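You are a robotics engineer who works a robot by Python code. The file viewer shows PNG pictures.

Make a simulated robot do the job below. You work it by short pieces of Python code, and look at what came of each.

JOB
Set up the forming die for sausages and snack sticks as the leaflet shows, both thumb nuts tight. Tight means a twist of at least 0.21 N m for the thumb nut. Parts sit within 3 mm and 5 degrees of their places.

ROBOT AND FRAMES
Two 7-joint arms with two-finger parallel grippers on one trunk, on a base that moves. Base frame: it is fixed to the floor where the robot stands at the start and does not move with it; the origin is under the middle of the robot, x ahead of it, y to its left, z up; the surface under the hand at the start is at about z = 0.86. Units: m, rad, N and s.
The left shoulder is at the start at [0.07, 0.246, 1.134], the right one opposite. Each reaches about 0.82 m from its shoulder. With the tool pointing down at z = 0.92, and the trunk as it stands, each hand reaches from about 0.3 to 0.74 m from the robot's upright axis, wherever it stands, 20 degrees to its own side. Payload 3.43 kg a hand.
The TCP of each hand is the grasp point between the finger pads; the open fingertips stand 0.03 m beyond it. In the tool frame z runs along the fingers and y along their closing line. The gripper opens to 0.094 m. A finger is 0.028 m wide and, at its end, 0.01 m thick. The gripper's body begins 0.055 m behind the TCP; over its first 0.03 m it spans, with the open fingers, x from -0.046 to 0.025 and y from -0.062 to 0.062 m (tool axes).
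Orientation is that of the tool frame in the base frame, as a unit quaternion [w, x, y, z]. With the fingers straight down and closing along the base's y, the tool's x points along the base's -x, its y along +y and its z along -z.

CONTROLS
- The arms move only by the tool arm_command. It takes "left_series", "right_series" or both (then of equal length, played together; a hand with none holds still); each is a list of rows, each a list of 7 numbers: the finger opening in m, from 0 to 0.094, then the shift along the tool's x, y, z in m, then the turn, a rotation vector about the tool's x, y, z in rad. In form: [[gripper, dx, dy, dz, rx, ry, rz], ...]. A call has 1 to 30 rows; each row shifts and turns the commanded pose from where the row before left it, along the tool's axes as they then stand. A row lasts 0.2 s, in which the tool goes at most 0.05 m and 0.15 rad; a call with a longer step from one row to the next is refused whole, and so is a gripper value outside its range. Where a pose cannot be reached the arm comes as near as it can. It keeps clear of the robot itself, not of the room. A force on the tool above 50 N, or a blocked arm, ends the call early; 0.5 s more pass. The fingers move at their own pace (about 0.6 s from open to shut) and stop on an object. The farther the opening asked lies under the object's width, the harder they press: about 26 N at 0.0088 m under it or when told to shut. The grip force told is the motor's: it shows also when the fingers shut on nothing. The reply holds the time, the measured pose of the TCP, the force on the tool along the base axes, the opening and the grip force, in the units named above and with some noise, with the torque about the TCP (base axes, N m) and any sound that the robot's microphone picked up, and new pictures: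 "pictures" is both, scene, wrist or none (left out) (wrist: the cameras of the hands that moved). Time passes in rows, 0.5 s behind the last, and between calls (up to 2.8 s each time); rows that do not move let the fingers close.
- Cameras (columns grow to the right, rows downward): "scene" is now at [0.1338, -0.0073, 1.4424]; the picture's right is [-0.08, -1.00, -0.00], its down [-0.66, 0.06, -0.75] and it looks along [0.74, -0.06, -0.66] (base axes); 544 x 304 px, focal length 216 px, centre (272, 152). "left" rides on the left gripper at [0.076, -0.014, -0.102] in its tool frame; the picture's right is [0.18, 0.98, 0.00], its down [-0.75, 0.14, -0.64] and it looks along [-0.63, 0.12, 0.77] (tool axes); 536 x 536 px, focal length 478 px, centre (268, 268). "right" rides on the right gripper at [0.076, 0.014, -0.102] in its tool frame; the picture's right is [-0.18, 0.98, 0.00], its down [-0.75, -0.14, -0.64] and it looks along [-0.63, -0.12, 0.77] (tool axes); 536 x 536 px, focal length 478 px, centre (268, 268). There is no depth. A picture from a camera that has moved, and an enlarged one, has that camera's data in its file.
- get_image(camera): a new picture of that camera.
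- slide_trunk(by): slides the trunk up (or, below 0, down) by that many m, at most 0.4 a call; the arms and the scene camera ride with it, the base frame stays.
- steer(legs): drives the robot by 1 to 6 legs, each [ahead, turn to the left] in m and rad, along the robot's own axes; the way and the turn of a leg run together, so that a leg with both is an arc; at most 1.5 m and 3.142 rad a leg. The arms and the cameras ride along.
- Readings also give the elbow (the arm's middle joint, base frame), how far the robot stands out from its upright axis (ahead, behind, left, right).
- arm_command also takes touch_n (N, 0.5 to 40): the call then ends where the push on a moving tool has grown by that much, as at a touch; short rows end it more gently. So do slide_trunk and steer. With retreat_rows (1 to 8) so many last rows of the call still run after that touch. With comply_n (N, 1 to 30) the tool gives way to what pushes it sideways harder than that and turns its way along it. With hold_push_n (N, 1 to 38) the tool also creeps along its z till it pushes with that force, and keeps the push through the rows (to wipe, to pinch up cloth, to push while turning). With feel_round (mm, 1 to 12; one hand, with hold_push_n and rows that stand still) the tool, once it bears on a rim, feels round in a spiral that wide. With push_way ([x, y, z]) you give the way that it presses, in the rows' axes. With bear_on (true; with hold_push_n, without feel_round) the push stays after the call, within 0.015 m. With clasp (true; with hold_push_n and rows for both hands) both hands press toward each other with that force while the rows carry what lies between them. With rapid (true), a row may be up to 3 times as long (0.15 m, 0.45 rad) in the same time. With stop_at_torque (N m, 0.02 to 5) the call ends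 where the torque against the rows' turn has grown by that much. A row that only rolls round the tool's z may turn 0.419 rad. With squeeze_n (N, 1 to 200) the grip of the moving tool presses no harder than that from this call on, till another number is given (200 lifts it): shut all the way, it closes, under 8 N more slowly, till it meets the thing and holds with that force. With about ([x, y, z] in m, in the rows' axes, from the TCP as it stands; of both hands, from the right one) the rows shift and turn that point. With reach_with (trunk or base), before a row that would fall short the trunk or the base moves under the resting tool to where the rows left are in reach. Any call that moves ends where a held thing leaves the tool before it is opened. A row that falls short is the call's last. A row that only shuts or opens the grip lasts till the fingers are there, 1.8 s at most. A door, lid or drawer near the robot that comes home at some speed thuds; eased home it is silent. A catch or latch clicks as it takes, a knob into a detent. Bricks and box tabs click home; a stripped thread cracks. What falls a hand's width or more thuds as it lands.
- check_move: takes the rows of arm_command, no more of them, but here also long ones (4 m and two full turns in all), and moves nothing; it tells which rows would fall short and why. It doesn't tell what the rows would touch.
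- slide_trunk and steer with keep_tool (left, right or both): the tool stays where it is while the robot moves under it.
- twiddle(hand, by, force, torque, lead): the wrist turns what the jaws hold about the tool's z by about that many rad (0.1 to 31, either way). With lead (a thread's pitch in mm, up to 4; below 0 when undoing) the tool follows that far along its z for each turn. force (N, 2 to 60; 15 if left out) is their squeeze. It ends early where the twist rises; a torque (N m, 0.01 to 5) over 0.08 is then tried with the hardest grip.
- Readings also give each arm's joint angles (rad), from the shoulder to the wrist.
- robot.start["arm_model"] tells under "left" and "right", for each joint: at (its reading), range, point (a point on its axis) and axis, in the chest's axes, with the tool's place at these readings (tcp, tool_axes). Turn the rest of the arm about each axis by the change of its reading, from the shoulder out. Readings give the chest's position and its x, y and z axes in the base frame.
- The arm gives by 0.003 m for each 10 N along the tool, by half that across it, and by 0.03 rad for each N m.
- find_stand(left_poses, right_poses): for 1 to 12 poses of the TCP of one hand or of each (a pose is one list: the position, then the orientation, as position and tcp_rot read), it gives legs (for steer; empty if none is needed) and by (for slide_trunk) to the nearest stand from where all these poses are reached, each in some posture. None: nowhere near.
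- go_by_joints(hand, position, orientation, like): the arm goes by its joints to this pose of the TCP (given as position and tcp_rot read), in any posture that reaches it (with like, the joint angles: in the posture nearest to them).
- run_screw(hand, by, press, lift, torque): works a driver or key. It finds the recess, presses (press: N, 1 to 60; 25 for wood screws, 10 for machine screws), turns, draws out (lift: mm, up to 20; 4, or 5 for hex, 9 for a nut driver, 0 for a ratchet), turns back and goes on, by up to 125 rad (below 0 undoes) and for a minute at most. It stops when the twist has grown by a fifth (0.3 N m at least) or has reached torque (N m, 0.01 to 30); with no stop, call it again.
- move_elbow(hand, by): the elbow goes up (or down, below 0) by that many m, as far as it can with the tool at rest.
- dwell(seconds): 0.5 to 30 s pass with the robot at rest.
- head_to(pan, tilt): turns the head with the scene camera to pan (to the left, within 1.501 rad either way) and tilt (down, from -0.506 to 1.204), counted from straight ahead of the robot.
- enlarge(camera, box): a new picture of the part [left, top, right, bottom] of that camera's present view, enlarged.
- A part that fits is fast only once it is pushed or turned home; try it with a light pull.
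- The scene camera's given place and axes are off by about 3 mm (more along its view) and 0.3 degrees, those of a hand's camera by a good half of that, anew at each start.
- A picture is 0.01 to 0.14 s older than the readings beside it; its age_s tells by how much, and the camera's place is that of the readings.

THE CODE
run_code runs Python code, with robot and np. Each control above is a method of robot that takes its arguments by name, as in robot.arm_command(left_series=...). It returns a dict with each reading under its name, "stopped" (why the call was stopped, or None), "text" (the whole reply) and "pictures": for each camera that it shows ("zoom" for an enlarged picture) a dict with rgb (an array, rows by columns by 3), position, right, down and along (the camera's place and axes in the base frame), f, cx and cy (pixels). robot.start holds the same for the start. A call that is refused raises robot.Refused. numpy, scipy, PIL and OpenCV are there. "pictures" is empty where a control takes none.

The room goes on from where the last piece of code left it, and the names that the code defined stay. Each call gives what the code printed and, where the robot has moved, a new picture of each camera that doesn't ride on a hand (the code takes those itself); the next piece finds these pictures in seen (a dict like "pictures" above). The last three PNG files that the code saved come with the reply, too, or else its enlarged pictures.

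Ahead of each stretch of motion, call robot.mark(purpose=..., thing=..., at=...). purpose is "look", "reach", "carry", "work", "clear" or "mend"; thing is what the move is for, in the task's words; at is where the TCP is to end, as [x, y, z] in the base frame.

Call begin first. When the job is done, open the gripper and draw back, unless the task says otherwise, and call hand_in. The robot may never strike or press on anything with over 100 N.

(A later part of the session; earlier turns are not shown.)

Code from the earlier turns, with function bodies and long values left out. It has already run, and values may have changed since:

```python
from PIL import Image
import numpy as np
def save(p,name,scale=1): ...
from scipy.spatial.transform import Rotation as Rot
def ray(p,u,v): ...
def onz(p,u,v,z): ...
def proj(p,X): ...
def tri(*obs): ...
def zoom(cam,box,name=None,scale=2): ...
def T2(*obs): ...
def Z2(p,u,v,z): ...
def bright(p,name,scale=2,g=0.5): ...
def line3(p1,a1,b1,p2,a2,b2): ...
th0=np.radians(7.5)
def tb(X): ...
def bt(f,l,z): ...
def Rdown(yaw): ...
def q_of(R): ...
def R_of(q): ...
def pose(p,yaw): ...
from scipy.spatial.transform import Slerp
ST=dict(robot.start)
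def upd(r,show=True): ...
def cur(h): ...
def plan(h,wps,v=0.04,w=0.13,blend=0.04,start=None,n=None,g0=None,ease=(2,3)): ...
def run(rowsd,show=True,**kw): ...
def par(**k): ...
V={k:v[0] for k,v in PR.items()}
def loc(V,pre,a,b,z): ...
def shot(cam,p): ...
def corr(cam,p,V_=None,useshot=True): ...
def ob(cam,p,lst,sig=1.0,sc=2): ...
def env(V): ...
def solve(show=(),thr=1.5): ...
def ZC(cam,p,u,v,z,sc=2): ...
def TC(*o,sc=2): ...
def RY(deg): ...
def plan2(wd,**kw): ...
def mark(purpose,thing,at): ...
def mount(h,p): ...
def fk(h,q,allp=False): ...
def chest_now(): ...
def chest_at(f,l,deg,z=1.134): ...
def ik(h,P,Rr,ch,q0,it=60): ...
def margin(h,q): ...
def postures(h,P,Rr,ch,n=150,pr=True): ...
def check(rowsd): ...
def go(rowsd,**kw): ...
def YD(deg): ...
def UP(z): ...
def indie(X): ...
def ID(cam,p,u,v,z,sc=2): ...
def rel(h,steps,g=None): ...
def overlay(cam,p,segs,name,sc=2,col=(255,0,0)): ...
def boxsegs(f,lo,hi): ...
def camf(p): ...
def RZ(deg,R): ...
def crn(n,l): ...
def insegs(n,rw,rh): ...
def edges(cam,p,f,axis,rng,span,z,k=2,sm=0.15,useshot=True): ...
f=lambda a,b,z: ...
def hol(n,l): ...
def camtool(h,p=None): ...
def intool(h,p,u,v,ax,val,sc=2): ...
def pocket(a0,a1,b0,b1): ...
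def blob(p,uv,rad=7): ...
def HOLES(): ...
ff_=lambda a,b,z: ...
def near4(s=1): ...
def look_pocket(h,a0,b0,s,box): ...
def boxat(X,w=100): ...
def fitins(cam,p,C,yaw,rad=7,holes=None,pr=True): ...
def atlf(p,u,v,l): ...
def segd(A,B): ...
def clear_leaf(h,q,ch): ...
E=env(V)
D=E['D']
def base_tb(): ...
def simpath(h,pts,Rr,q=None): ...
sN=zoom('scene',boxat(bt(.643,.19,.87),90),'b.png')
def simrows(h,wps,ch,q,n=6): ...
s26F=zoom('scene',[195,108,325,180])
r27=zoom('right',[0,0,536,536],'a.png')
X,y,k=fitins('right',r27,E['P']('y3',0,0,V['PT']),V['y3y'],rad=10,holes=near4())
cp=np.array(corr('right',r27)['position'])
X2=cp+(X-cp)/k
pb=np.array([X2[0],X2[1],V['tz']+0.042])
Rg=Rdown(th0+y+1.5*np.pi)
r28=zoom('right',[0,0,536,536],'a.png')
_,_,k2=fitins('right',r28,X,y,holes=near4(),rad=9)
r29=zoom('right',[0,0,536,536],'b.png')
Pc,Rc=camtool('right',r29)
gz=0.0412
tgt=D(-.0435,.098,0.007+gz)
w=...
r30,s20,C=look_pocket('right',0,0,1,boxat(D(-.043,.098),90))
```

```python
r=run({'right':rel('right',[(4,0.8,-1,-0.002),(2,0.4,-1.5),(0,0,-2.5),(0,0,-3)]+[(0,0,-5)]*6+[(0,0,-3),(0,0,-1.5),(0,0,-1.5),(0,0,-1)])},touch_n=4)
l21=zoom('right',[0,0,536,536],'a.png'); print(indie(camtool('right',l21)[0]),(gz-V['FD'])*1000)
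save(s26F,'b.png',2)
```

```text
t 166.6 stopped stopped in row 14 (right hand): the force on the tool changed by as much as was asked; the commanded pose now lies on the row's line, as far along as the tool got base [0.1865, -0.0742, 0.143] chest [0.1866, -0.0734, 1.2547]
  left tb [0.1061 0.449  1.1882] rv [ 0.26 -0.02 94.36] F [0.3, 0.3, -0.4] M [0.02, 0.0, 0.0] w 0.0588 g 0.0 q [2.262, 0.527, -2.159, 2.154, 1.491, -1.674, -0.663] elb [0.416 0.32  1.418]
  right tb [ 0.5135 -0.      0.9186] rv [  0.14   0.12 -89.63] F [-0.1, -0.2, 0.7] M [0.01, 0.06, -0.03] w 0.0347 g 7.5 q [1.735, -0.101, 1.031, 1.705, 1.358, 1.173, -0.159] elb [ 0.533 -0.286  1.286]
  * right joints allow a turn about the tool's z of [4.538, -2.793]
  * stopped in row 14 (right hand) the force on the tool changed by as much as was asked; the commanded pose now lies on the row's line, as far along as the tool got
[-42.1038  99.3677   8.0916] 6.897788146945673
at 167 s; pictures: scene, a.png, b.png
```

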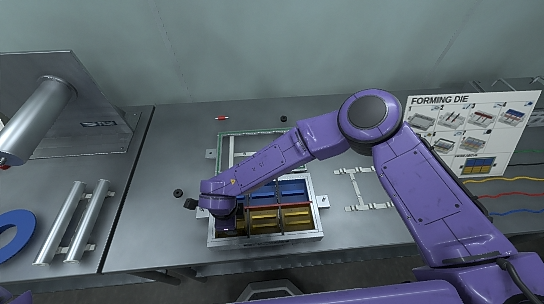

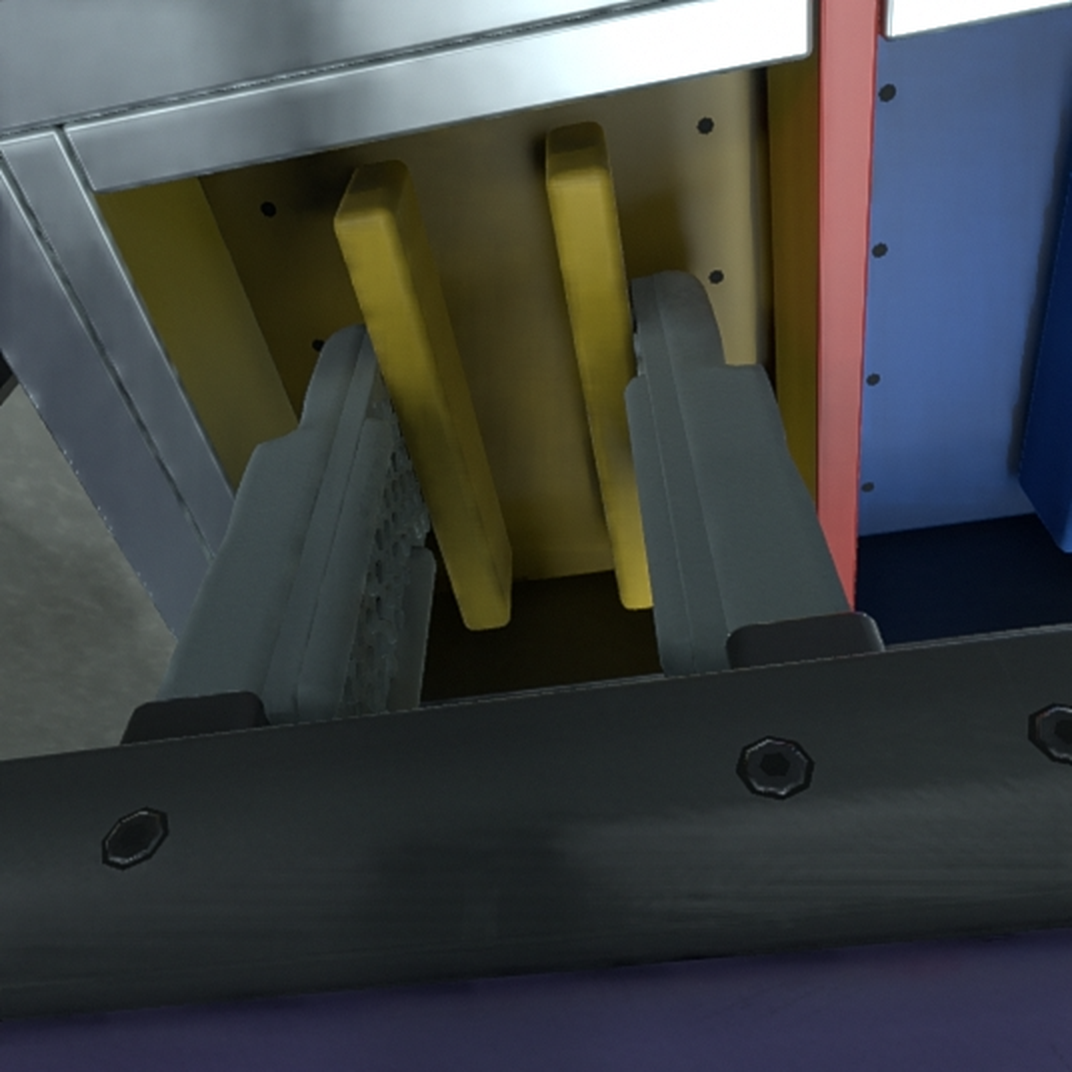

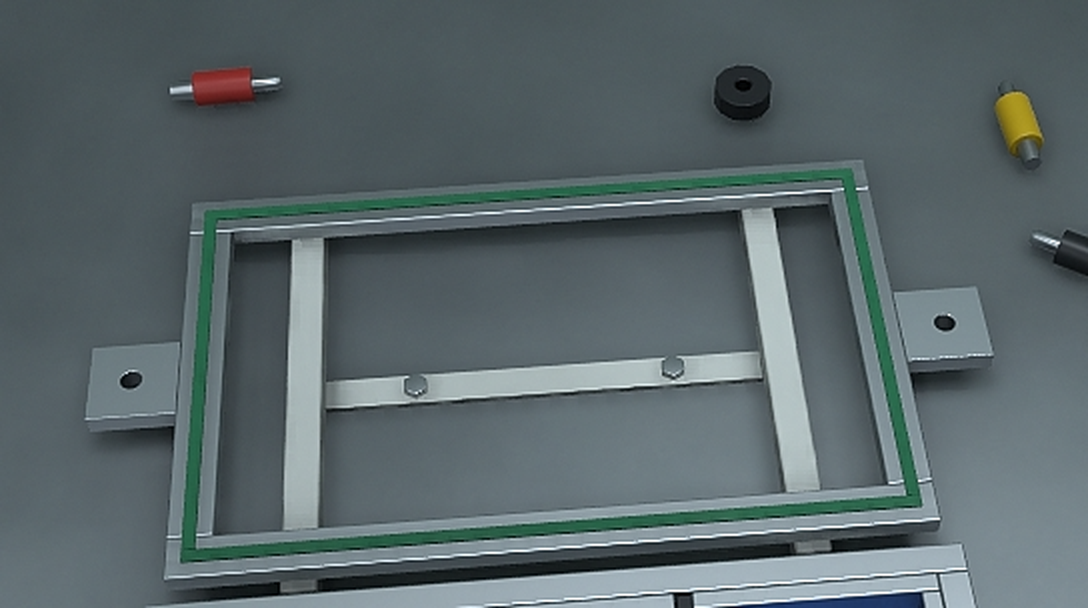

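```python
F=E['F']; EB=0.1875
gR=F(0,-EB,0.0205); gL=F(0,EB,0.0205); RF=Rdown(th0+V['fy']-np.pi/2)
p0,R0=camtool('right'); mark('clear','yellow snack stick insert',p0+UP(.08))
r=run({'right':[[0.042,0,0,0,0,0,0]]},show=False); p0,R0=camtool('right')
mark('reach','sealing frame',gR)
r=go({'right':plan('right',[(p0+UP(.09),R0,.042),(gR+UP(.10),RF,.06),(gR+UP(.04),RF,.06)],v=0.045,blend=.045,start=(p0,R0))})
ch=chest_now(); qt,ok=ik('left',gL+UP(.09),RF,ch,[2.1,.3,.6,1.3,-.4,-1.3,-.4]); print(qt,ok)
q0=np.array(ST['left_joint angles'])
for t in np.linspace(0,1,7):
    P,Rm,pts,_=fk('left',q0+(qt-q0)*t,True); print(tb(ch[0]+ch[1]@P).round(3),tb(ch[1]@Rm[:,2]).round(2),tb(ch[0]+ch[1]@pts[3]).round(2))
s31=zoom('scene',[185,165,345,255],'a.png')
```

```text
t 170.6 stopped None base [0.1865, -0.0743, 0.143] chest [0.1867, -0.0735, 1.2548]
  left tb [0.1064 0.4499 1.1892] rv [ 0.26 -0.02 94.36] F [0.4, -0.2, -0.5] M [0.0, 0.03, 0.05] w 0.0588 g 0.1 q [2.262, 0.527, -2.159, 2.154, 1.491, -1.674, -0.663] elb [0.416 0.32  1.418]
  right tb [ 0.7933 -0.2867  0.9454] rv [  0.11  -0.26 -89.96] F [-1.5, 0.8, 0.3] M [-0.01, -0.01, 0.01] w 0.0598 g 0.1 q [1.698, 0.415, 0.942, 1.127, 1.583, 1.314, -1.344] elb [ 0.526 -0.432  1.271]
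  * right joints allow a turn about the tool's z of [4.363, -1.571]
[ 1.921   0.2855  0.6727  1.1499 -0.505  -1.2575 -0.715 ] True
[0.106 0.449 1.189] [-0.  0. -1.] [0.41 0.32 1.42]
[0.181 0.465 1.115] [-0.18 -0.39 -0.9 ] [0.43 0.31 1.4 ]
[0.271 0.467 1.047] [-0.48 -0.48 -0.73] [0.46 0.3  1.38]
[0.389 0.442 0.98 ] [-0.69 -0.28 -0.66] [0.48 0.29 1.36]
[0.531 0.368 0.931] [-0.66 -0.01 -0.75] [0.49 0.26 1.35]
[0.674 0.239 0.929] [-0.38  0.11 -0.92] [0.51 0.24 1.34]
[0.792 0.09  0.996] [ 0. -0. -1.] [0.52 0.22 1.33]
at 171 s; pictures: scene, a.png
```

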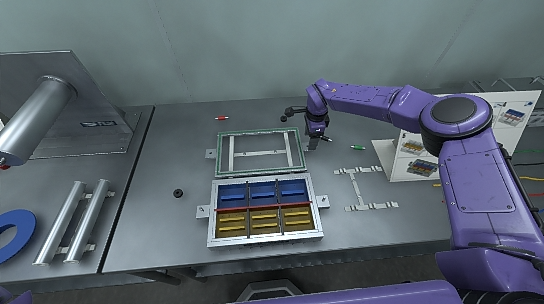

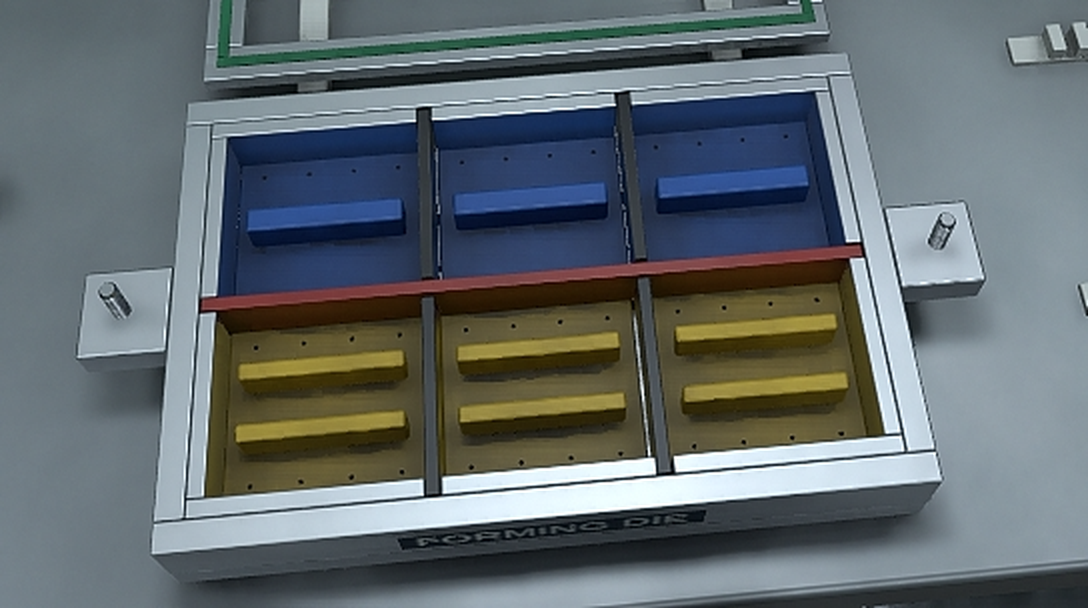

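```python
for yw in (-90,90):
    Re=Rdown(th0+V['fy']+np.radians(yw))
    w=[(bt(.40,.39,1.10),RY(94+(yw-94)*.35),.06),(bt(.62,.25,1.03),RY(94+(yw-94)*.68),.06),(gL+UP(.10),Re,.06),(gL+UP(.04),Re,.06)]
    w2=[(gL,Re,.06),(gL+UP(.08),Re,.06),(D(0,EB,.08),Re,.06),(D(0,EB,.03),Re,.06)]
    print(yw,check({'left':plan('left',w,w=.148)}),check({'left':plan('left',w+w2,w=.148)}))
    simrows('left',[x[:2] for x in w+w2],chest_now(),ST['left_joint angles'])
```

```text
-90 every row is in reach every row is in reach
   [0.4  0.39 1.1 ] True [ 2.   -0.35 -1.45  2.38  1.72 -1.55 -1.  ] [0.501 0.08  1.369]
   [0.62 0.25 1.03] True [ 2.37 -0.4  -0.55  1.99  1.21 -0.97 -1.24] [0.451 0.053 1.433]
   [0.792 0.09  1.006] True [ 2.05 -0.38 -0.35  1.16  0.91 -1.18 -1.42] [0.498 0.054 1.355]
   [0.792 0.09  0.946] True [ 1.9  -0.37 -0.37  1.09  0.89 -1.08 -1.45] [0.512 0.058 1.318]
   [0.792 0.09  0.906] True [ 1.79 -0.35 -0.39  1.02  0.88 -1.03 -1.45] [0.518 0.063 1.289]
   [0.792 0.09  0.986] True [ 2.   -0.38 -0.36  1.14  0.9  -1.14 -1.44] [0.503 0.055 1.344]
   [0.556 0.089 0.992] True [ 2.64 -0.37  0.09  2.24  0.84 -0.51 -1.85] [0.399 0.043 1.476]
   [0.556 0.089 0.942] True [ 2.45 -0.33  0.08  2.19  0.84 -0.34 -1.94] [0.441 0.055 1.446]
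90 every row is in reach every row is in reach
   [0.4  0.39 1.1 ] True [ 2.   -0.35 -1.45  2.38  1.72 -1.56  0.1 ] [0.501 0.08  1.369]
   [0.62 0.25 1.03] True [ 2.37 -0.4  -0.55  1.99  1.21 -0.97  0.89] [0.451 0.053 1.433]
   [0.792 0.09  1.006] True [ 2.04 -0.4  -0.38  1.16  0.95 -1.19  1.71] [0.498 0.05  1.354]
   [0.792 0.09  0.946] True [ 1.9  -0.39 -0.4   1.09  0.93 -1.09  1.68] [0.511 0.054 1.317]
   [0.792 0.09  0.906] True [ 1.79 -0.37 -0.41  1.02  0.92 -1.04  1.68] [0.518 0.059 1.288]
   [0.792 0.09  0.986] True [ 2.   -0.4  -0.38  1.14  0.94 -1.15  1.69] [0.502 0.051 1.342]
   [0.556 0.089 0.992] True [ 2.64 -0.37  0.09  2.24  0.84 -0.51  1.3 ] [0.399 0.043 1.476]
   [0.556 0.089 0.942] True [ 2.45 -0.33  0.08  2.19  0.84 -0.34  1.2 ] [0.441 0.055 1.446]
at 171 s; pictures: scene
```

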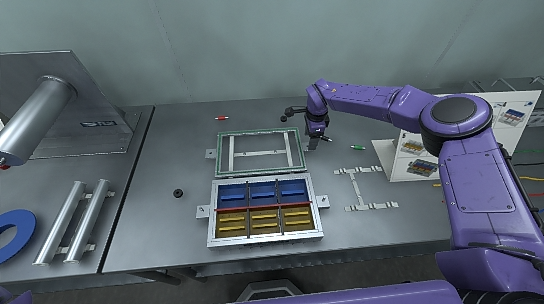

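```python
RL_=Rdown(th0+V['fy']+np.pi/2)
mark('reach','sealing frame',gL)
r=go({'left':plan('left',w,v=.045,blend=[.1,.1,.04],start=camtool('left'))})
l32=zoom('left',[0,0,536,536],'a.png'); r32=zoom('right',[0,0,536,536],'b.png')
print(tb(camtool('left',l32)[0]),tb(gL),tb(camtool('right',r32)[0]),tb(gR))
print(proj(corr('left',l32),F(0,V['STU']))*2,proj(corr('right',r32),F(0,-V['STU']))*2)
```

```text
t 176.3 stopped None base [0.1865, -0.0742, 0.143] chest [0.1869, -0.0735, 1.2544]
  left tb [0.7922 0.091  0.9434] rv [ 0.26  0.11 90.37] F [-0.6, -1.2, 1.0] M [0.01, 0.01, 0.01] w 0.0588 g 0.0 q [1.939, -0.215, -0.115, 1.089, 0.513, -1.011, 1.836] elb [0.52  0.097 1.332]
  right tb [ 0.7931 -0.2863  0.9451] rv [  0.11  -0.26 -89.96] F [0.0, 0.3, -0.3] M [0.01, -0.01, -0.01] w 0.0598 g 0.1 q [1.7, 0.417, 0.942, 1.131, 1.583, 1.312, -1.342] elb [ 0.526 -0.432  1.271]
  * left joints allow a turn about the tool's z of [5.585, -1.222]
[0.7912 0.0905 0.9422] [0.7919 0.0901 0.9064] [ 0.7937 -0.2856  0.9457] [ 0.7932 -0.2849  0.9064]
[534.8589 293.3409] [518.5669 281.3202]
at 176 s; pictures: scene, a.png, b.png
```

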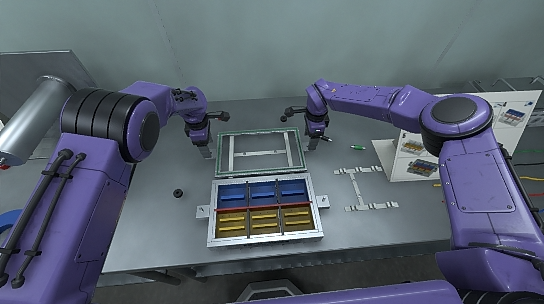

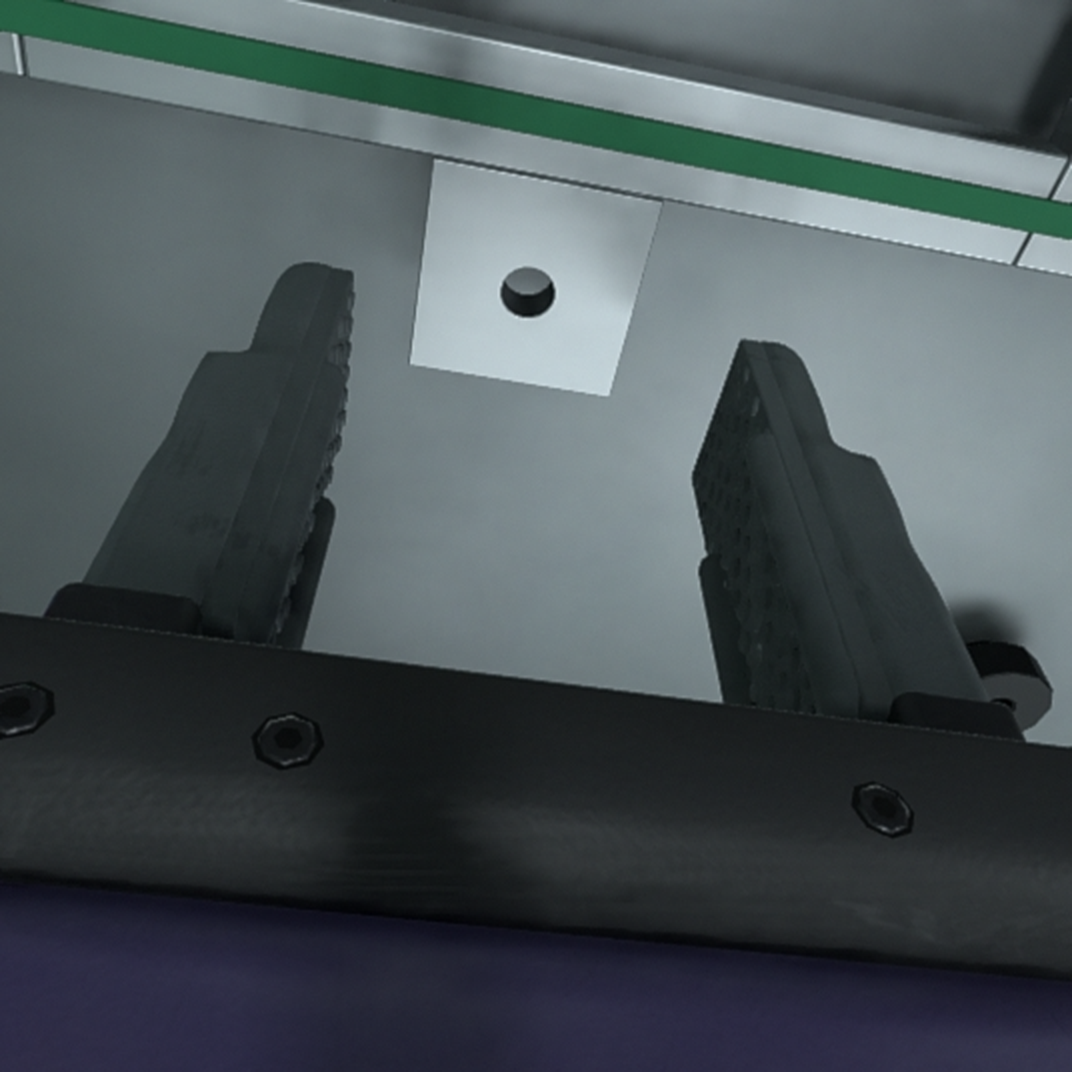

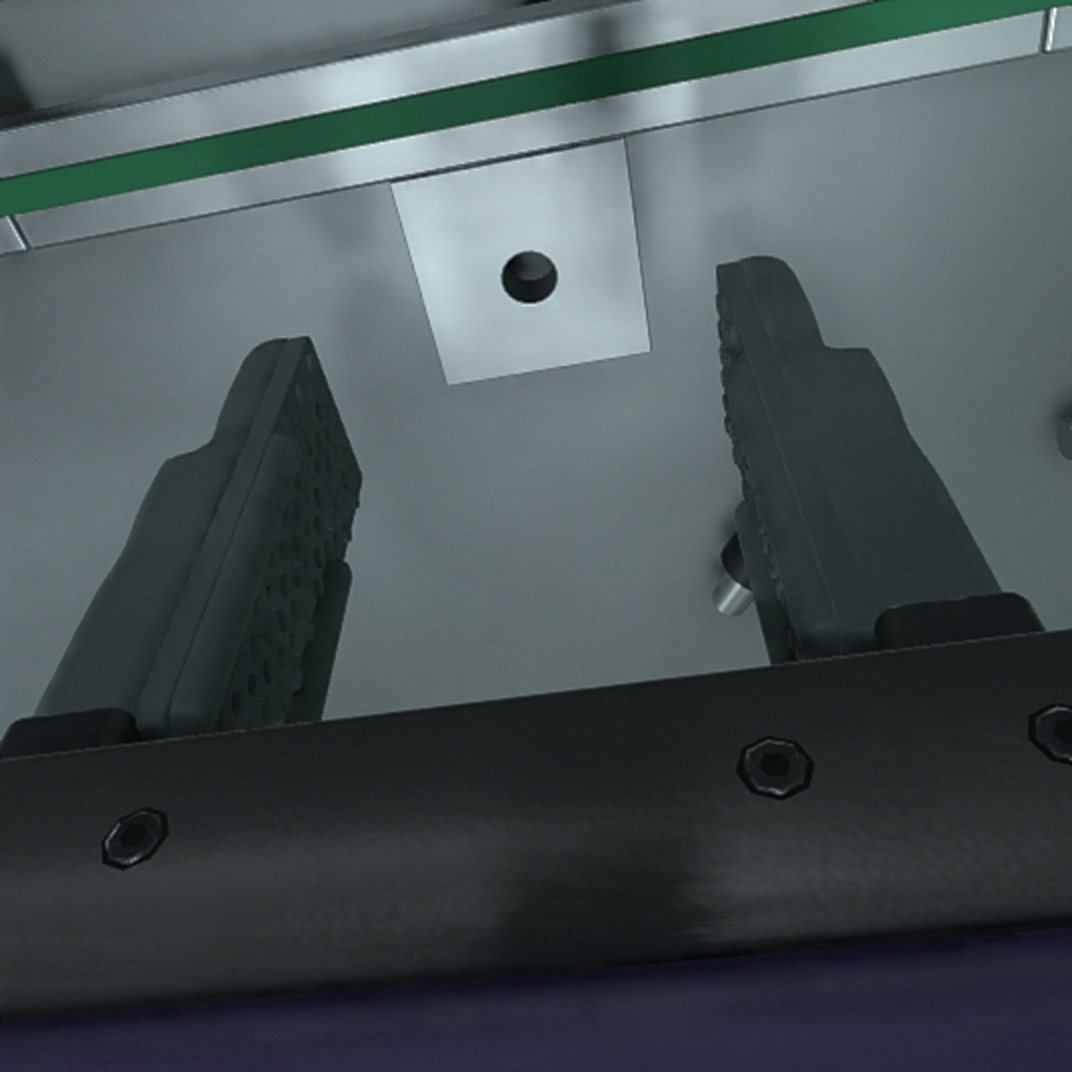

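```python
par(FS=.0845)
ob('left',l32,[('F(0,STU)',527.5,292),('F(EW,EL)',409,364.5),('F(-EW,EL)',609.5,396),('F(EW,OL)',433,157),('F(-EW,OL)',664,200),('F(FS,OL)',21,77),('F(-FS,OL)',1015,265)])
ob('right',r32,[('F(0,-STU)',529.5,277),('F(EW,-EL)',652,351),('F(-EW,-EL)',448,385),('F(EW,-OL)',625,135),('F(-EW,-OL)',389,181),('F(FS,-OL)',1044,53),('F(-FS,-OL)',29,248)])
ob('right',r27,hol('y3',[(-1,2,308.5,121.5),(-1,1,348,242.5),(-1,-1,382,346),(-1,-2,411,435),(1,2,668,49.5),(1,1,680,182)]))
ob('scene',s26F,[('F(0,STU)',131,380),('F(0,-STU)',945,323),('F(-GW,GL)',181,563),('F(-GW,-GL)',922,505),('F(GW,GL)',205,210),('F(GW,-GL)',853,168),('@nut2:0',743,85)])
ob('scene',s31,[('D(0,STU,SH)',107,289),('D(0,-STU,SH)',947,219),('D(OW,OL)',188,104),('D(OW,-OL)',847,54),('D(-OW,OL)',151,556),('D(-OW,-OL)',943,481),('F(-GW,GL)',218,66),('F(-GW,-GL)',815,21)])
ob('scene',sN,[('D(0,STU,SH)',441,516),('@nut1:0',545,316)])
sd=solve(show='ff fl fy fz FS EW EL tz dz df dl dy SH STU left_t0 left_t1 left_t2 right_t0 right_t1 right_t2 nut1_z nut2_z'.split(),thr=3); E=env(V); D=E['D']; F=E['F']
for h,p,uv,tips in (('left',l32,(527.5,292),[(353,271),(741,339)]),('right',r32,(529.5,277),[(307,336),(717,264)])):
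    Pc,Rc=camtool(h,p); q1=corr(h,p); q0_=corr(h,p,useshot=False)
    Xh=F(0,V['STU']*(1 if h=='left' else -1)); M1=np.stack([q1['right'],q1['down'],q1['along']],1); M0=np.stack([q0_['right'],q0_['down'],q0_['along']],1)
    Xr=q0_['position']+M0@M1.T@(Xh-q1['position'])
    print(h,'hole in tool',Rc.inv().apply(Xr-Pc)*1000,'tips',[intool(h,p,u,v,0,.014) for u,v in tips])
    globals()['hole_'+h]=Xr
```

```text
rms 0.5673180379706414
df=556.6±0.2, dl=-98.0±0.2, dy=3.2±0.6, dz=912.7±1.2, tz=860.5±1.2, STU=185.4±0.2, SH=26.4±0.3, EW=19.5±0.1, EL=203.9±0.2, ff=793.4±0.3, fl=-97.3±0.2, fy=3.4±0.7, fz=886.2±1.2, left_t0=0.1±0.4, left_t1=0.0±0.8, left_t2=-4.0±0.9, right_t0=1.2±0.4, right_t1=-0.8±0.8, right_t2=1.6±0.9, nut2_z=877.9±3.0, nut1_z=878.1±1.5, FS=84.3±0.3
left hole in tool [ 2.1575 -1.8707 55.9659] tips [array([ 14. , -30. ,  28.5]), array([14. , 29.7, 28. ])]
right hole in tool [ 3.3576  0.871  59.3773] tips [array([ 14. , -30.9,  29.1]), array([14. , 30.3, 29.6])]
at 176 s; pictures: none, as the robot has not moved
```

```python
PL0,RL0=camtool('left',l32); PR0,RR0=camtool('right',r32)
tL=PL0+RL0.apply([.0001,-.0017,.036]); tR=PR0+RR0.apply([.0013,.0011,.0388])
rows={'left':plan('left',[(tL,RL_,.051)],v=.018,start=(PL0,RL0),n=5)+[[0]*7],'right':plan('right',[(tR,RF,.051)],v=.018,start=(PR0,RR0),n=5)+[[0]*7]}
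r=go(rows,squeeze_n=7)
l33=zoom('left',[0,0,536,536],'a.png'); r33=zoom('right',[0,0,536,536],'b.png')
print(tb(camtool('left',l33)[0]),tb(tL),tb(camtool('right',r33)[0]),tb(tR))
s33=zoom('scene',[195,115,325,185],'c.png')
```

```text
t 179.8 stopped None base [0.1865, -0.0742, 0.143] chest [0.1873, -0.073, 1.2547]
  left tb [0.7939 0.09   0.9066] rv [ 0.   0.  90.2] F [0.6, -0.5, 0.5] M [0.03, 0.06, -0.02] w 0.04 g 6.2 q [1.838, -0.209, -0.127, 1.016, 0.501, -0.972, 1.826] elb [0.524 0.096 1.302]
  right tb [ 0.7929 -0.2845  0.9057] rv [ -0.25   0.14 -89.63] F [0.8, 0.3, 0.7] M [-0.03, 0.02, -0.07] w 0.0403 g 7.7 q [1.606, 0.377, 0.949, 1.044, 1.588, 1.265, -1.356] elb [ 0.528 -0.423  1.245]
  * left joints allow a turn about the tool's z of [5.411, -1.222]
  * right joints allow a turn about the tool's z of [4.363, -1.571]
[0.7927 0.0909 0.9063] [0.7928 0.0904 0.9062] [ 0.7942 -0.2844  0.9067] [ 0.795  -0.2843  0.9069]
at 180 s; pictures: scene, a.png, b.png, c.png
```

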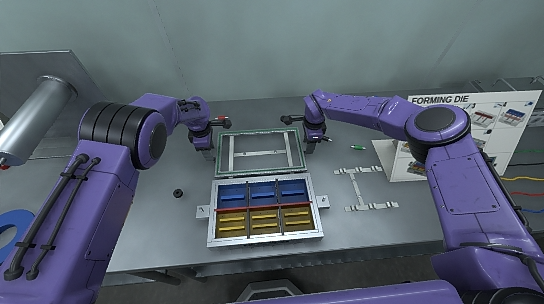

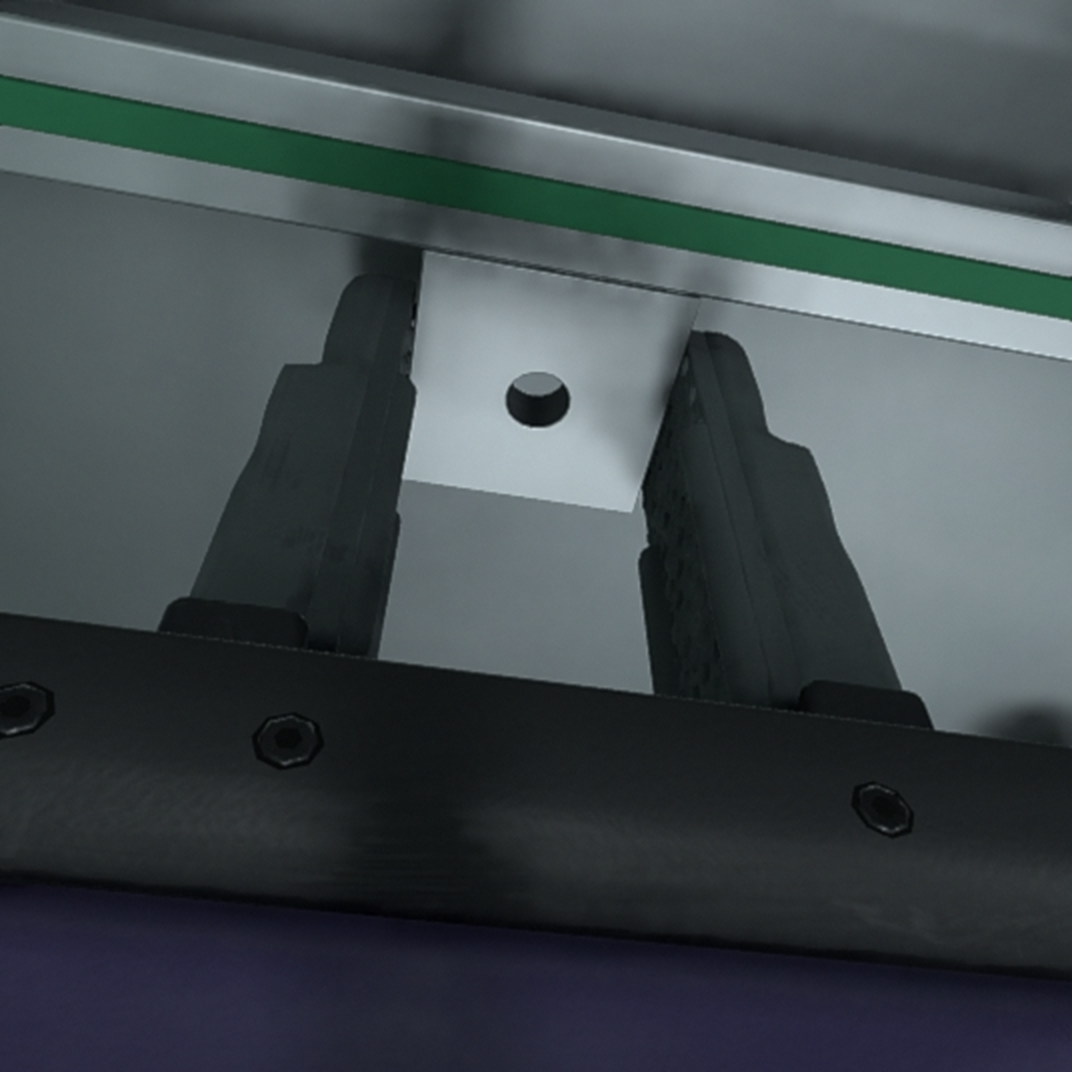

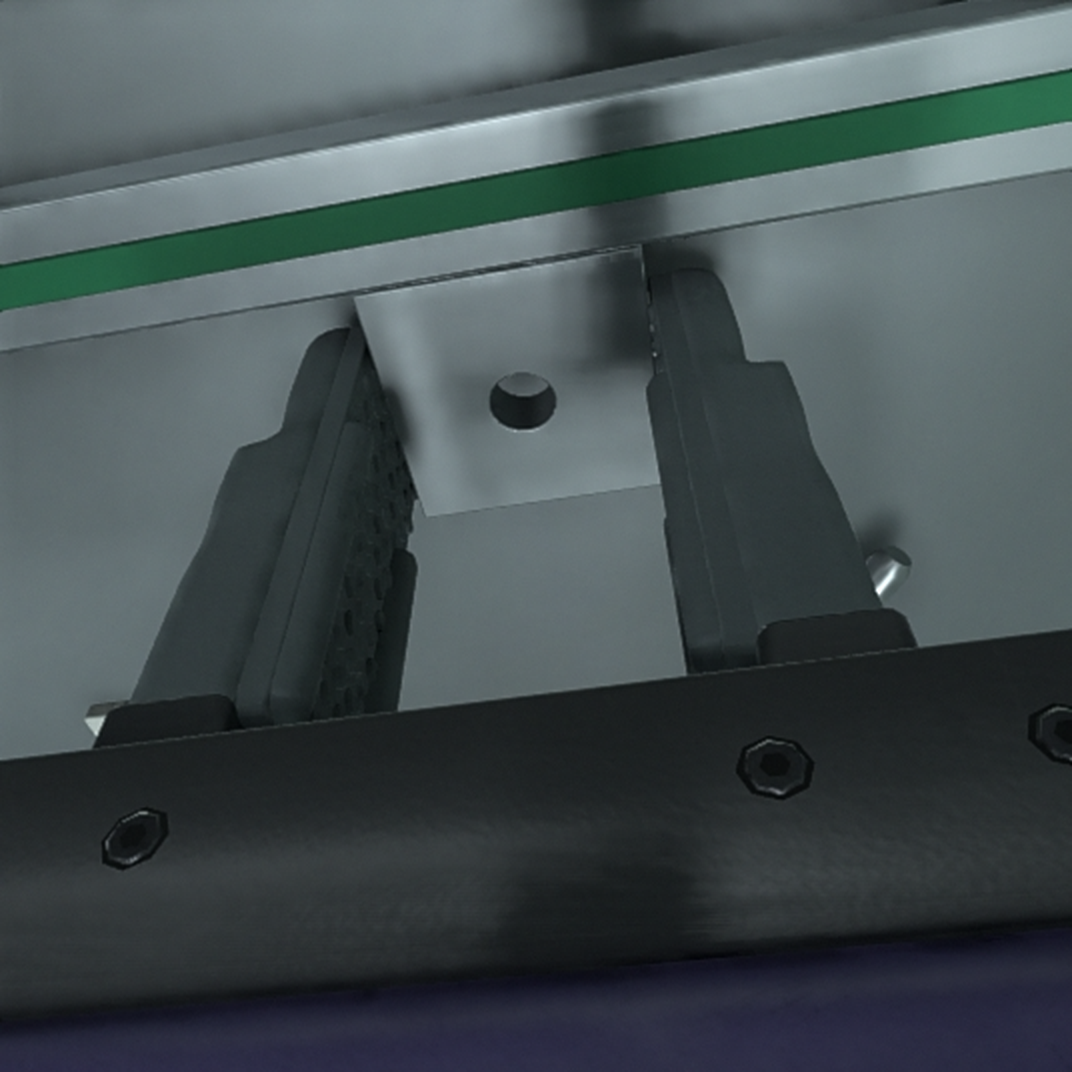

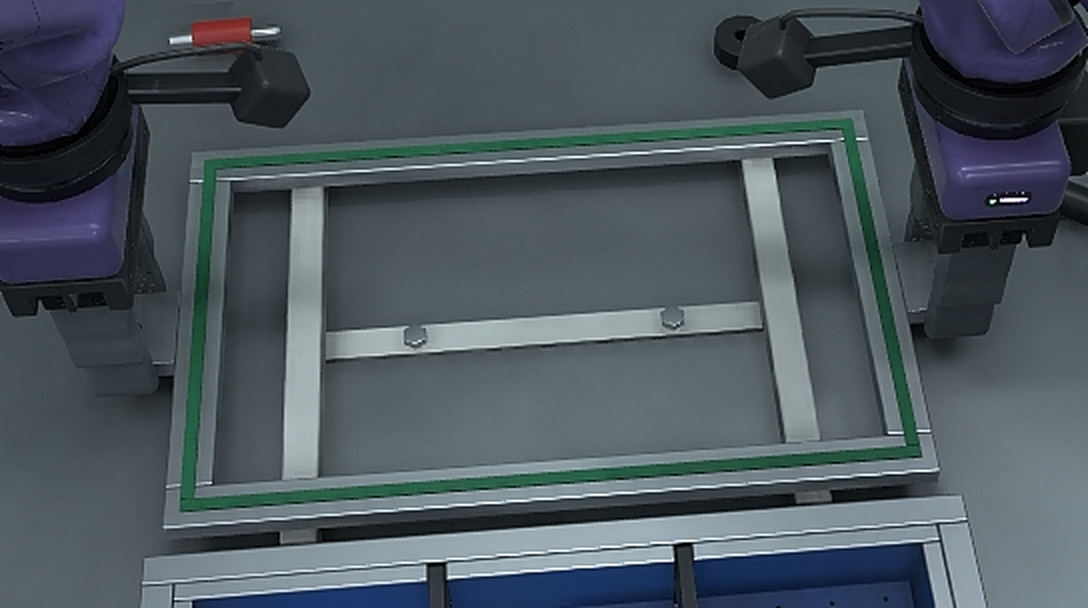

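```python
dP=D(0,0,0.010)-F(0,0,0)
mark('carry','sealing frame',tR+dP)
st=[(0,0,0),(0,0,0),(0,0,3),(0,0,6),(0,0,7),(0,0,4)]
r=run({h:rel(h,st) for h in ('left','right')},squeeze_n=16)
l34=zoom('left',[0,0,536,536]); r34=zoom('right',[0,0,536,536])
Image.fromarray(np.vstack([np.hstack([l33['rgb'][60:340],r33['rgb'][60:340]]),np.hstack([l34['rgb'][60:340],r34['rgb'][60:340]])]).astype('uint8')).save('a.png')
print(tb(camtool('left',l34)[0]),tb(camtool('right',r34)[0]),tb(dP))
```

```text
t 181.3 stopped None base [0.1865, -0.0742, 0.143] chest [0.1876, -0.0731, 1.2547]
  left tb [0.7942 0.0915 0.9283] rv [ 0.25 -0.02 90.04] F [0.1, -0.8, -3.1] M [0.11, 0.0, -0.03] w 0.04 g 15.0 q [1.895, -0.213, -0.12, 1.054, 0.504, -0.997, 1.831] elb [0.522 0.097 1.317]
  right tb [ 0.7944 -0.2838  0.9271] rv [ -0.11   0.26 -89.96] F [0.4, 1.0, -2.5] M [0.02, -0.02, -0.1] w 0.0403 g 15.6 q [1.651, 0.396, 0.949, 1.086, 1.585, 1.293, -1.353] elb [ 0.526 -0.427  1.258]
  * left joints allow a turn about the tool's z of [5.585, -1.222]
  * right joints allow a turn about the tool's z of [4.363, -1.571]
[0.7932 0.0899 0.9279] [ 0.7948 -0.284   0.9255] [-0.2368 -0.0007  0.0365]
at 181 s; pictures: scene, a.png
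```

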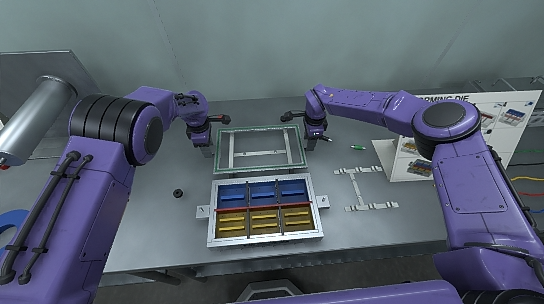

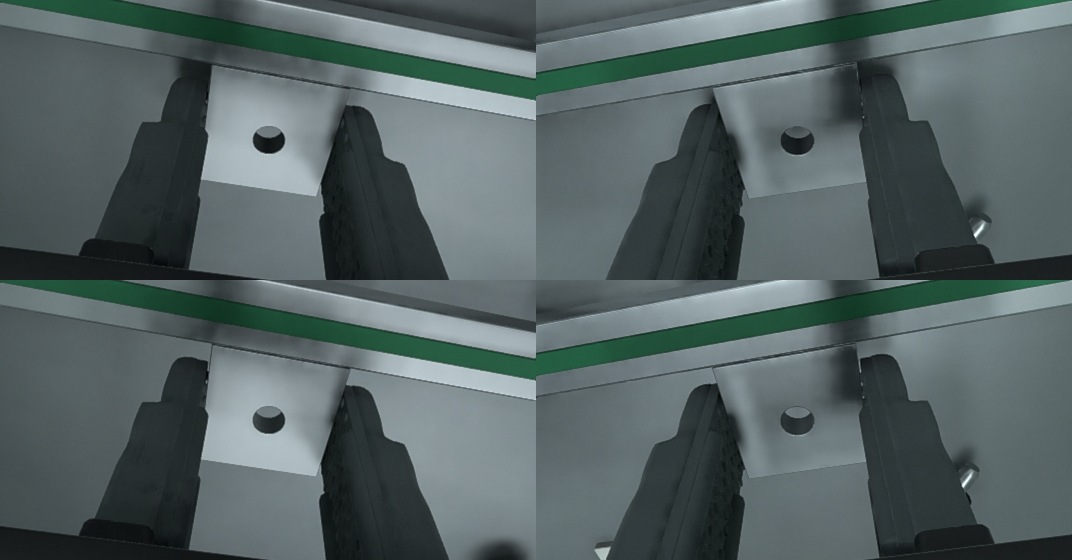

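```python
rows={}
for h in ('left','right'):
    p0,R0=camtool(h); R0=Slerp([0,1],Rot.concatenate([R0,RL_ if h=='left' else RF]))(0.5)
    rows[h]=plan(h,[(p0+bt(-.005,0,.06),R0,0),(p0+bt(-.2378,-.0007,.06),R0,0),(p0+bt(-.2378,-.0007,.0485),R0,0)],v=0.018,blend=[.03,.012],start=(p0,R0),ease=(3,5))
print(len(rows['left']))
r=go(rows)
l35=zoom('left',[0,0,536,536],'a.png'); r35=zoom('right',[0,0,536,536],'b.png')
print(indie(camtool('left',l35)[0]),indie(camtool('right',r35)[0]))
s35=zoom('scene',[185,160,345,250],'c.png')
```

```text
21
t 186.1 stopped None base [0.1865, -0.0742, 0.143] chest [0.1871, -0.0731, 1.2551]
  left tb [0.5557 0.0896 0.976 ] rv [-0.11  0.26 90.04] F [-0.2, -5.6, -3.8] M [-0.08, 0.05, -0.01] w 0.04 g 15.6 q [2.564, -0.204, 0.138, 2.234, 0.408, -0.37, 1.583] elb [0.425 0.091 1.473]
  right tb [ 0.556  -0.2857  0.9756] rv [ -0.36   0.41 -89.8 ] F [0.8, 4.5, -2.6] M [0.04, -0.06, -0.22] w 0.0403 g 15.7 q [2.089, 0.878, 0.733, 2.248, 1.241, 1.23, -0.675] elb [ 0.436 -0.554  1.332]
  * left joints allow a turn about the tool's z of [6.109, -0.524]
  * right joints allow a turn about the tool's z of [3.84, -2.269]
[ -0.824  185.7635  62.6791] [  -0.7257 -187.2981   64.5171]
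at 186 s; pictures: scene, a.png, b.png, c.png
```

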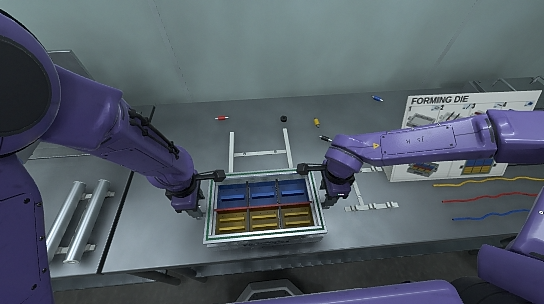

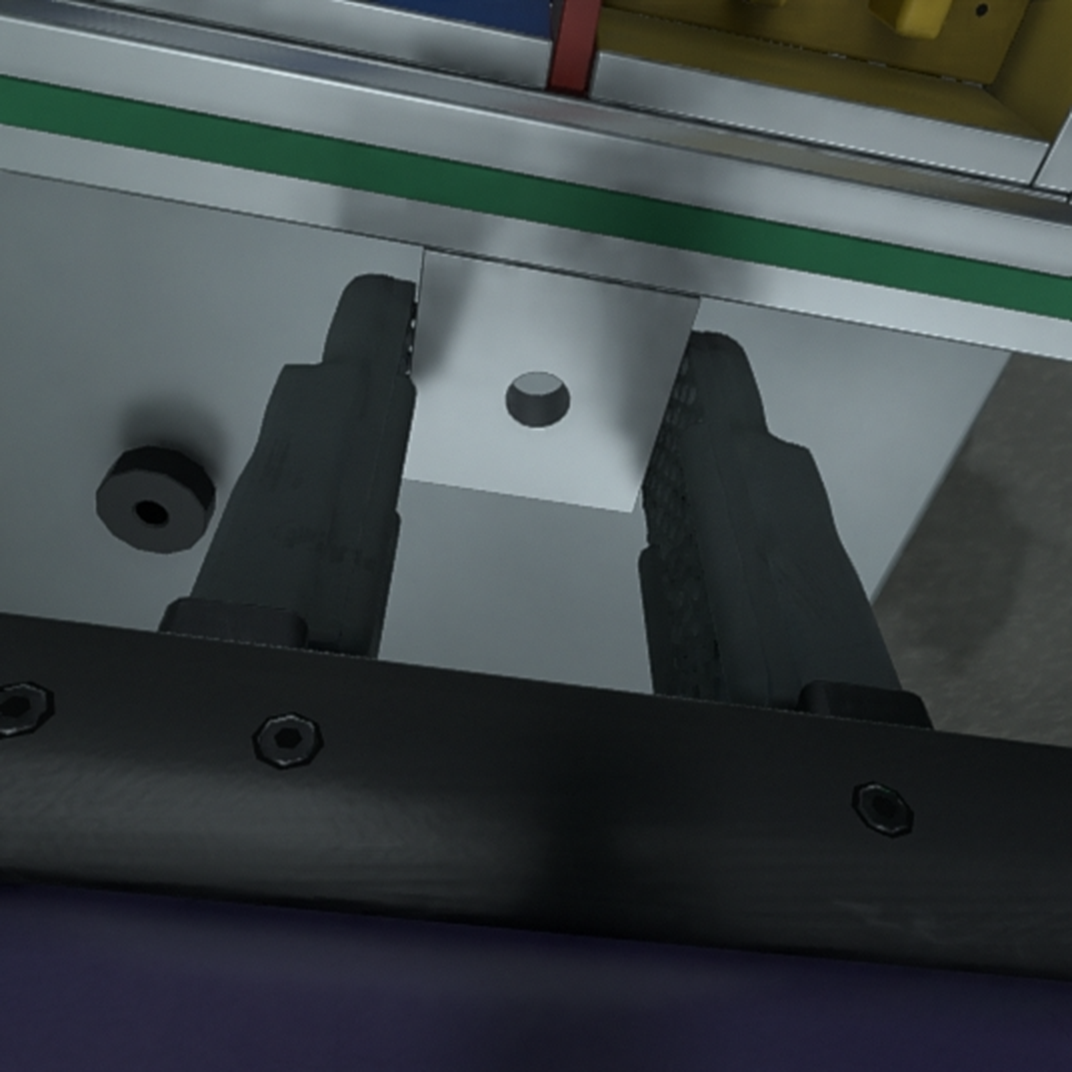

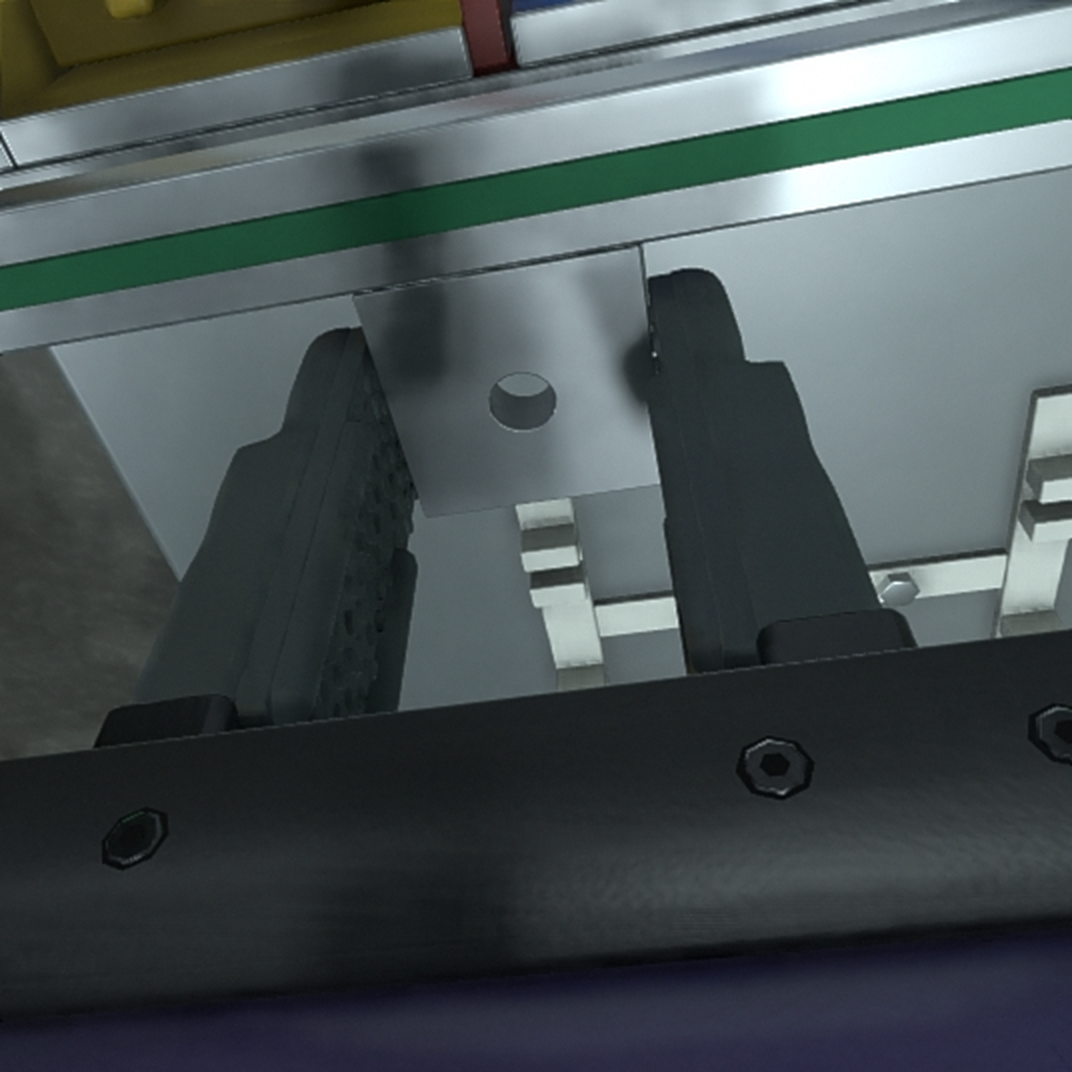

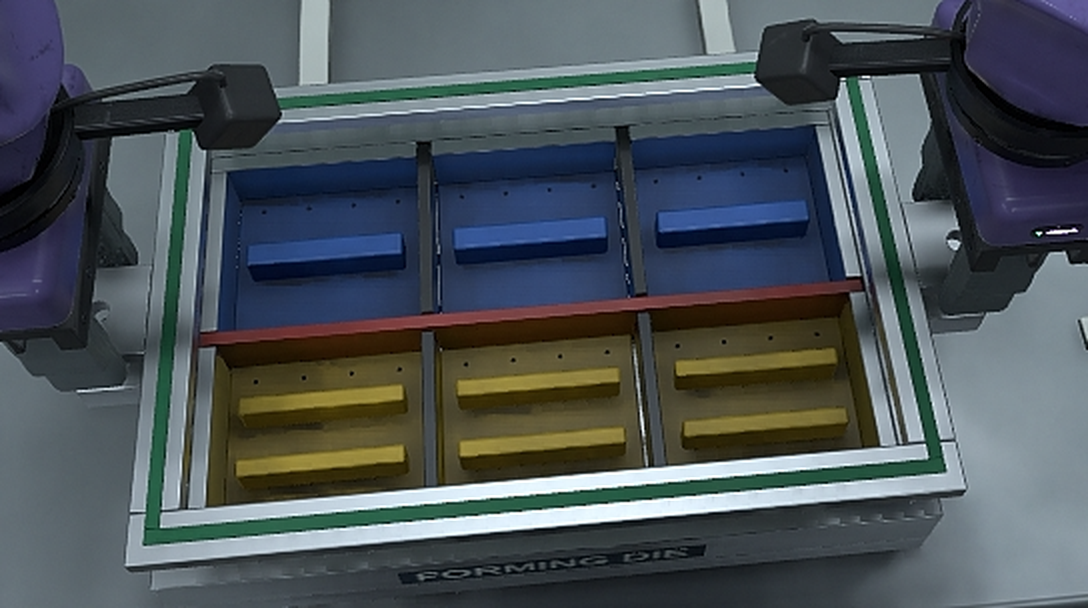

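```python
par(gf=.556,gl=-.099,gy=.003,gh=.094)
ob('left',l35,[("P('g',0,STU,gh)",538,399.5),("P('g',EW,EL,gh)",402,479),("P('g',-EW,EL,gh)",633,513),("P('g',EW,OL,gh)",424,248),("P('g',-EW,OL,gh)",700,297),('D(SW,IL)',553,40),('D(-SW,IL)',595,50),('D(-IW,IL)',1052,143),('D(-IW,IL+SD)',1031,187),('@nut1:0',151,513)])
ob('right',r35,[("P('g',0,-STU,gh)",523,401.5),("P('g',-EW,-EL,gh)",427,517),("P('g',EW,-OL,gh)",642,243),("P('g',-EW,-OL,gh)",353,294),('D(SW,-IL)',510,15),('D(-SW,-IL)',466,24),('D(-IW,-IL+SD)',15,168),('@bolt1:0',899,591)])
ob('scene',s35,[("P('g',-GW,GL,gh)",144,545),("P('g',-GW,-GL,gh)",946,471),('D(IW,IL)',227,172),('D(IW,-IL)',816,126)])
sd=solve(show='gf gl gy gh df dl dy dz tz nut1_z'.split(),thr=3); E=env(V); D=E['D']
for s_ in (1,-1): print(indie(E['P']('g',0,s_*V['STU'],V['gh'])),V['STU'])
```

```text
res 52 right D(-IW,-IL+SD) [-21.1 -46.3]
  res 52 right A([bolt1_x,bolt1_y,bolt1_z]) [-96.2  11.1]
rms 3.8505151764509606
df=556.7±0.2, dl=-98.0±0.2, dy=3.3±0.5, dz=912.3±1.1, tz=860.2±1.2, nut1_z=877.4±1.4, gf=555.1±0.2, gl=-99.0±0.2, gy=1.0±0.9, gh=96.0±0.5
[ -1.2445 184.4284  43.8507] 0.1854167734111562
[  -2.0793 -186.4042   43.8507] 0.1854167734111562
at 186 s; pictures: none, as the robot has not moved
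```

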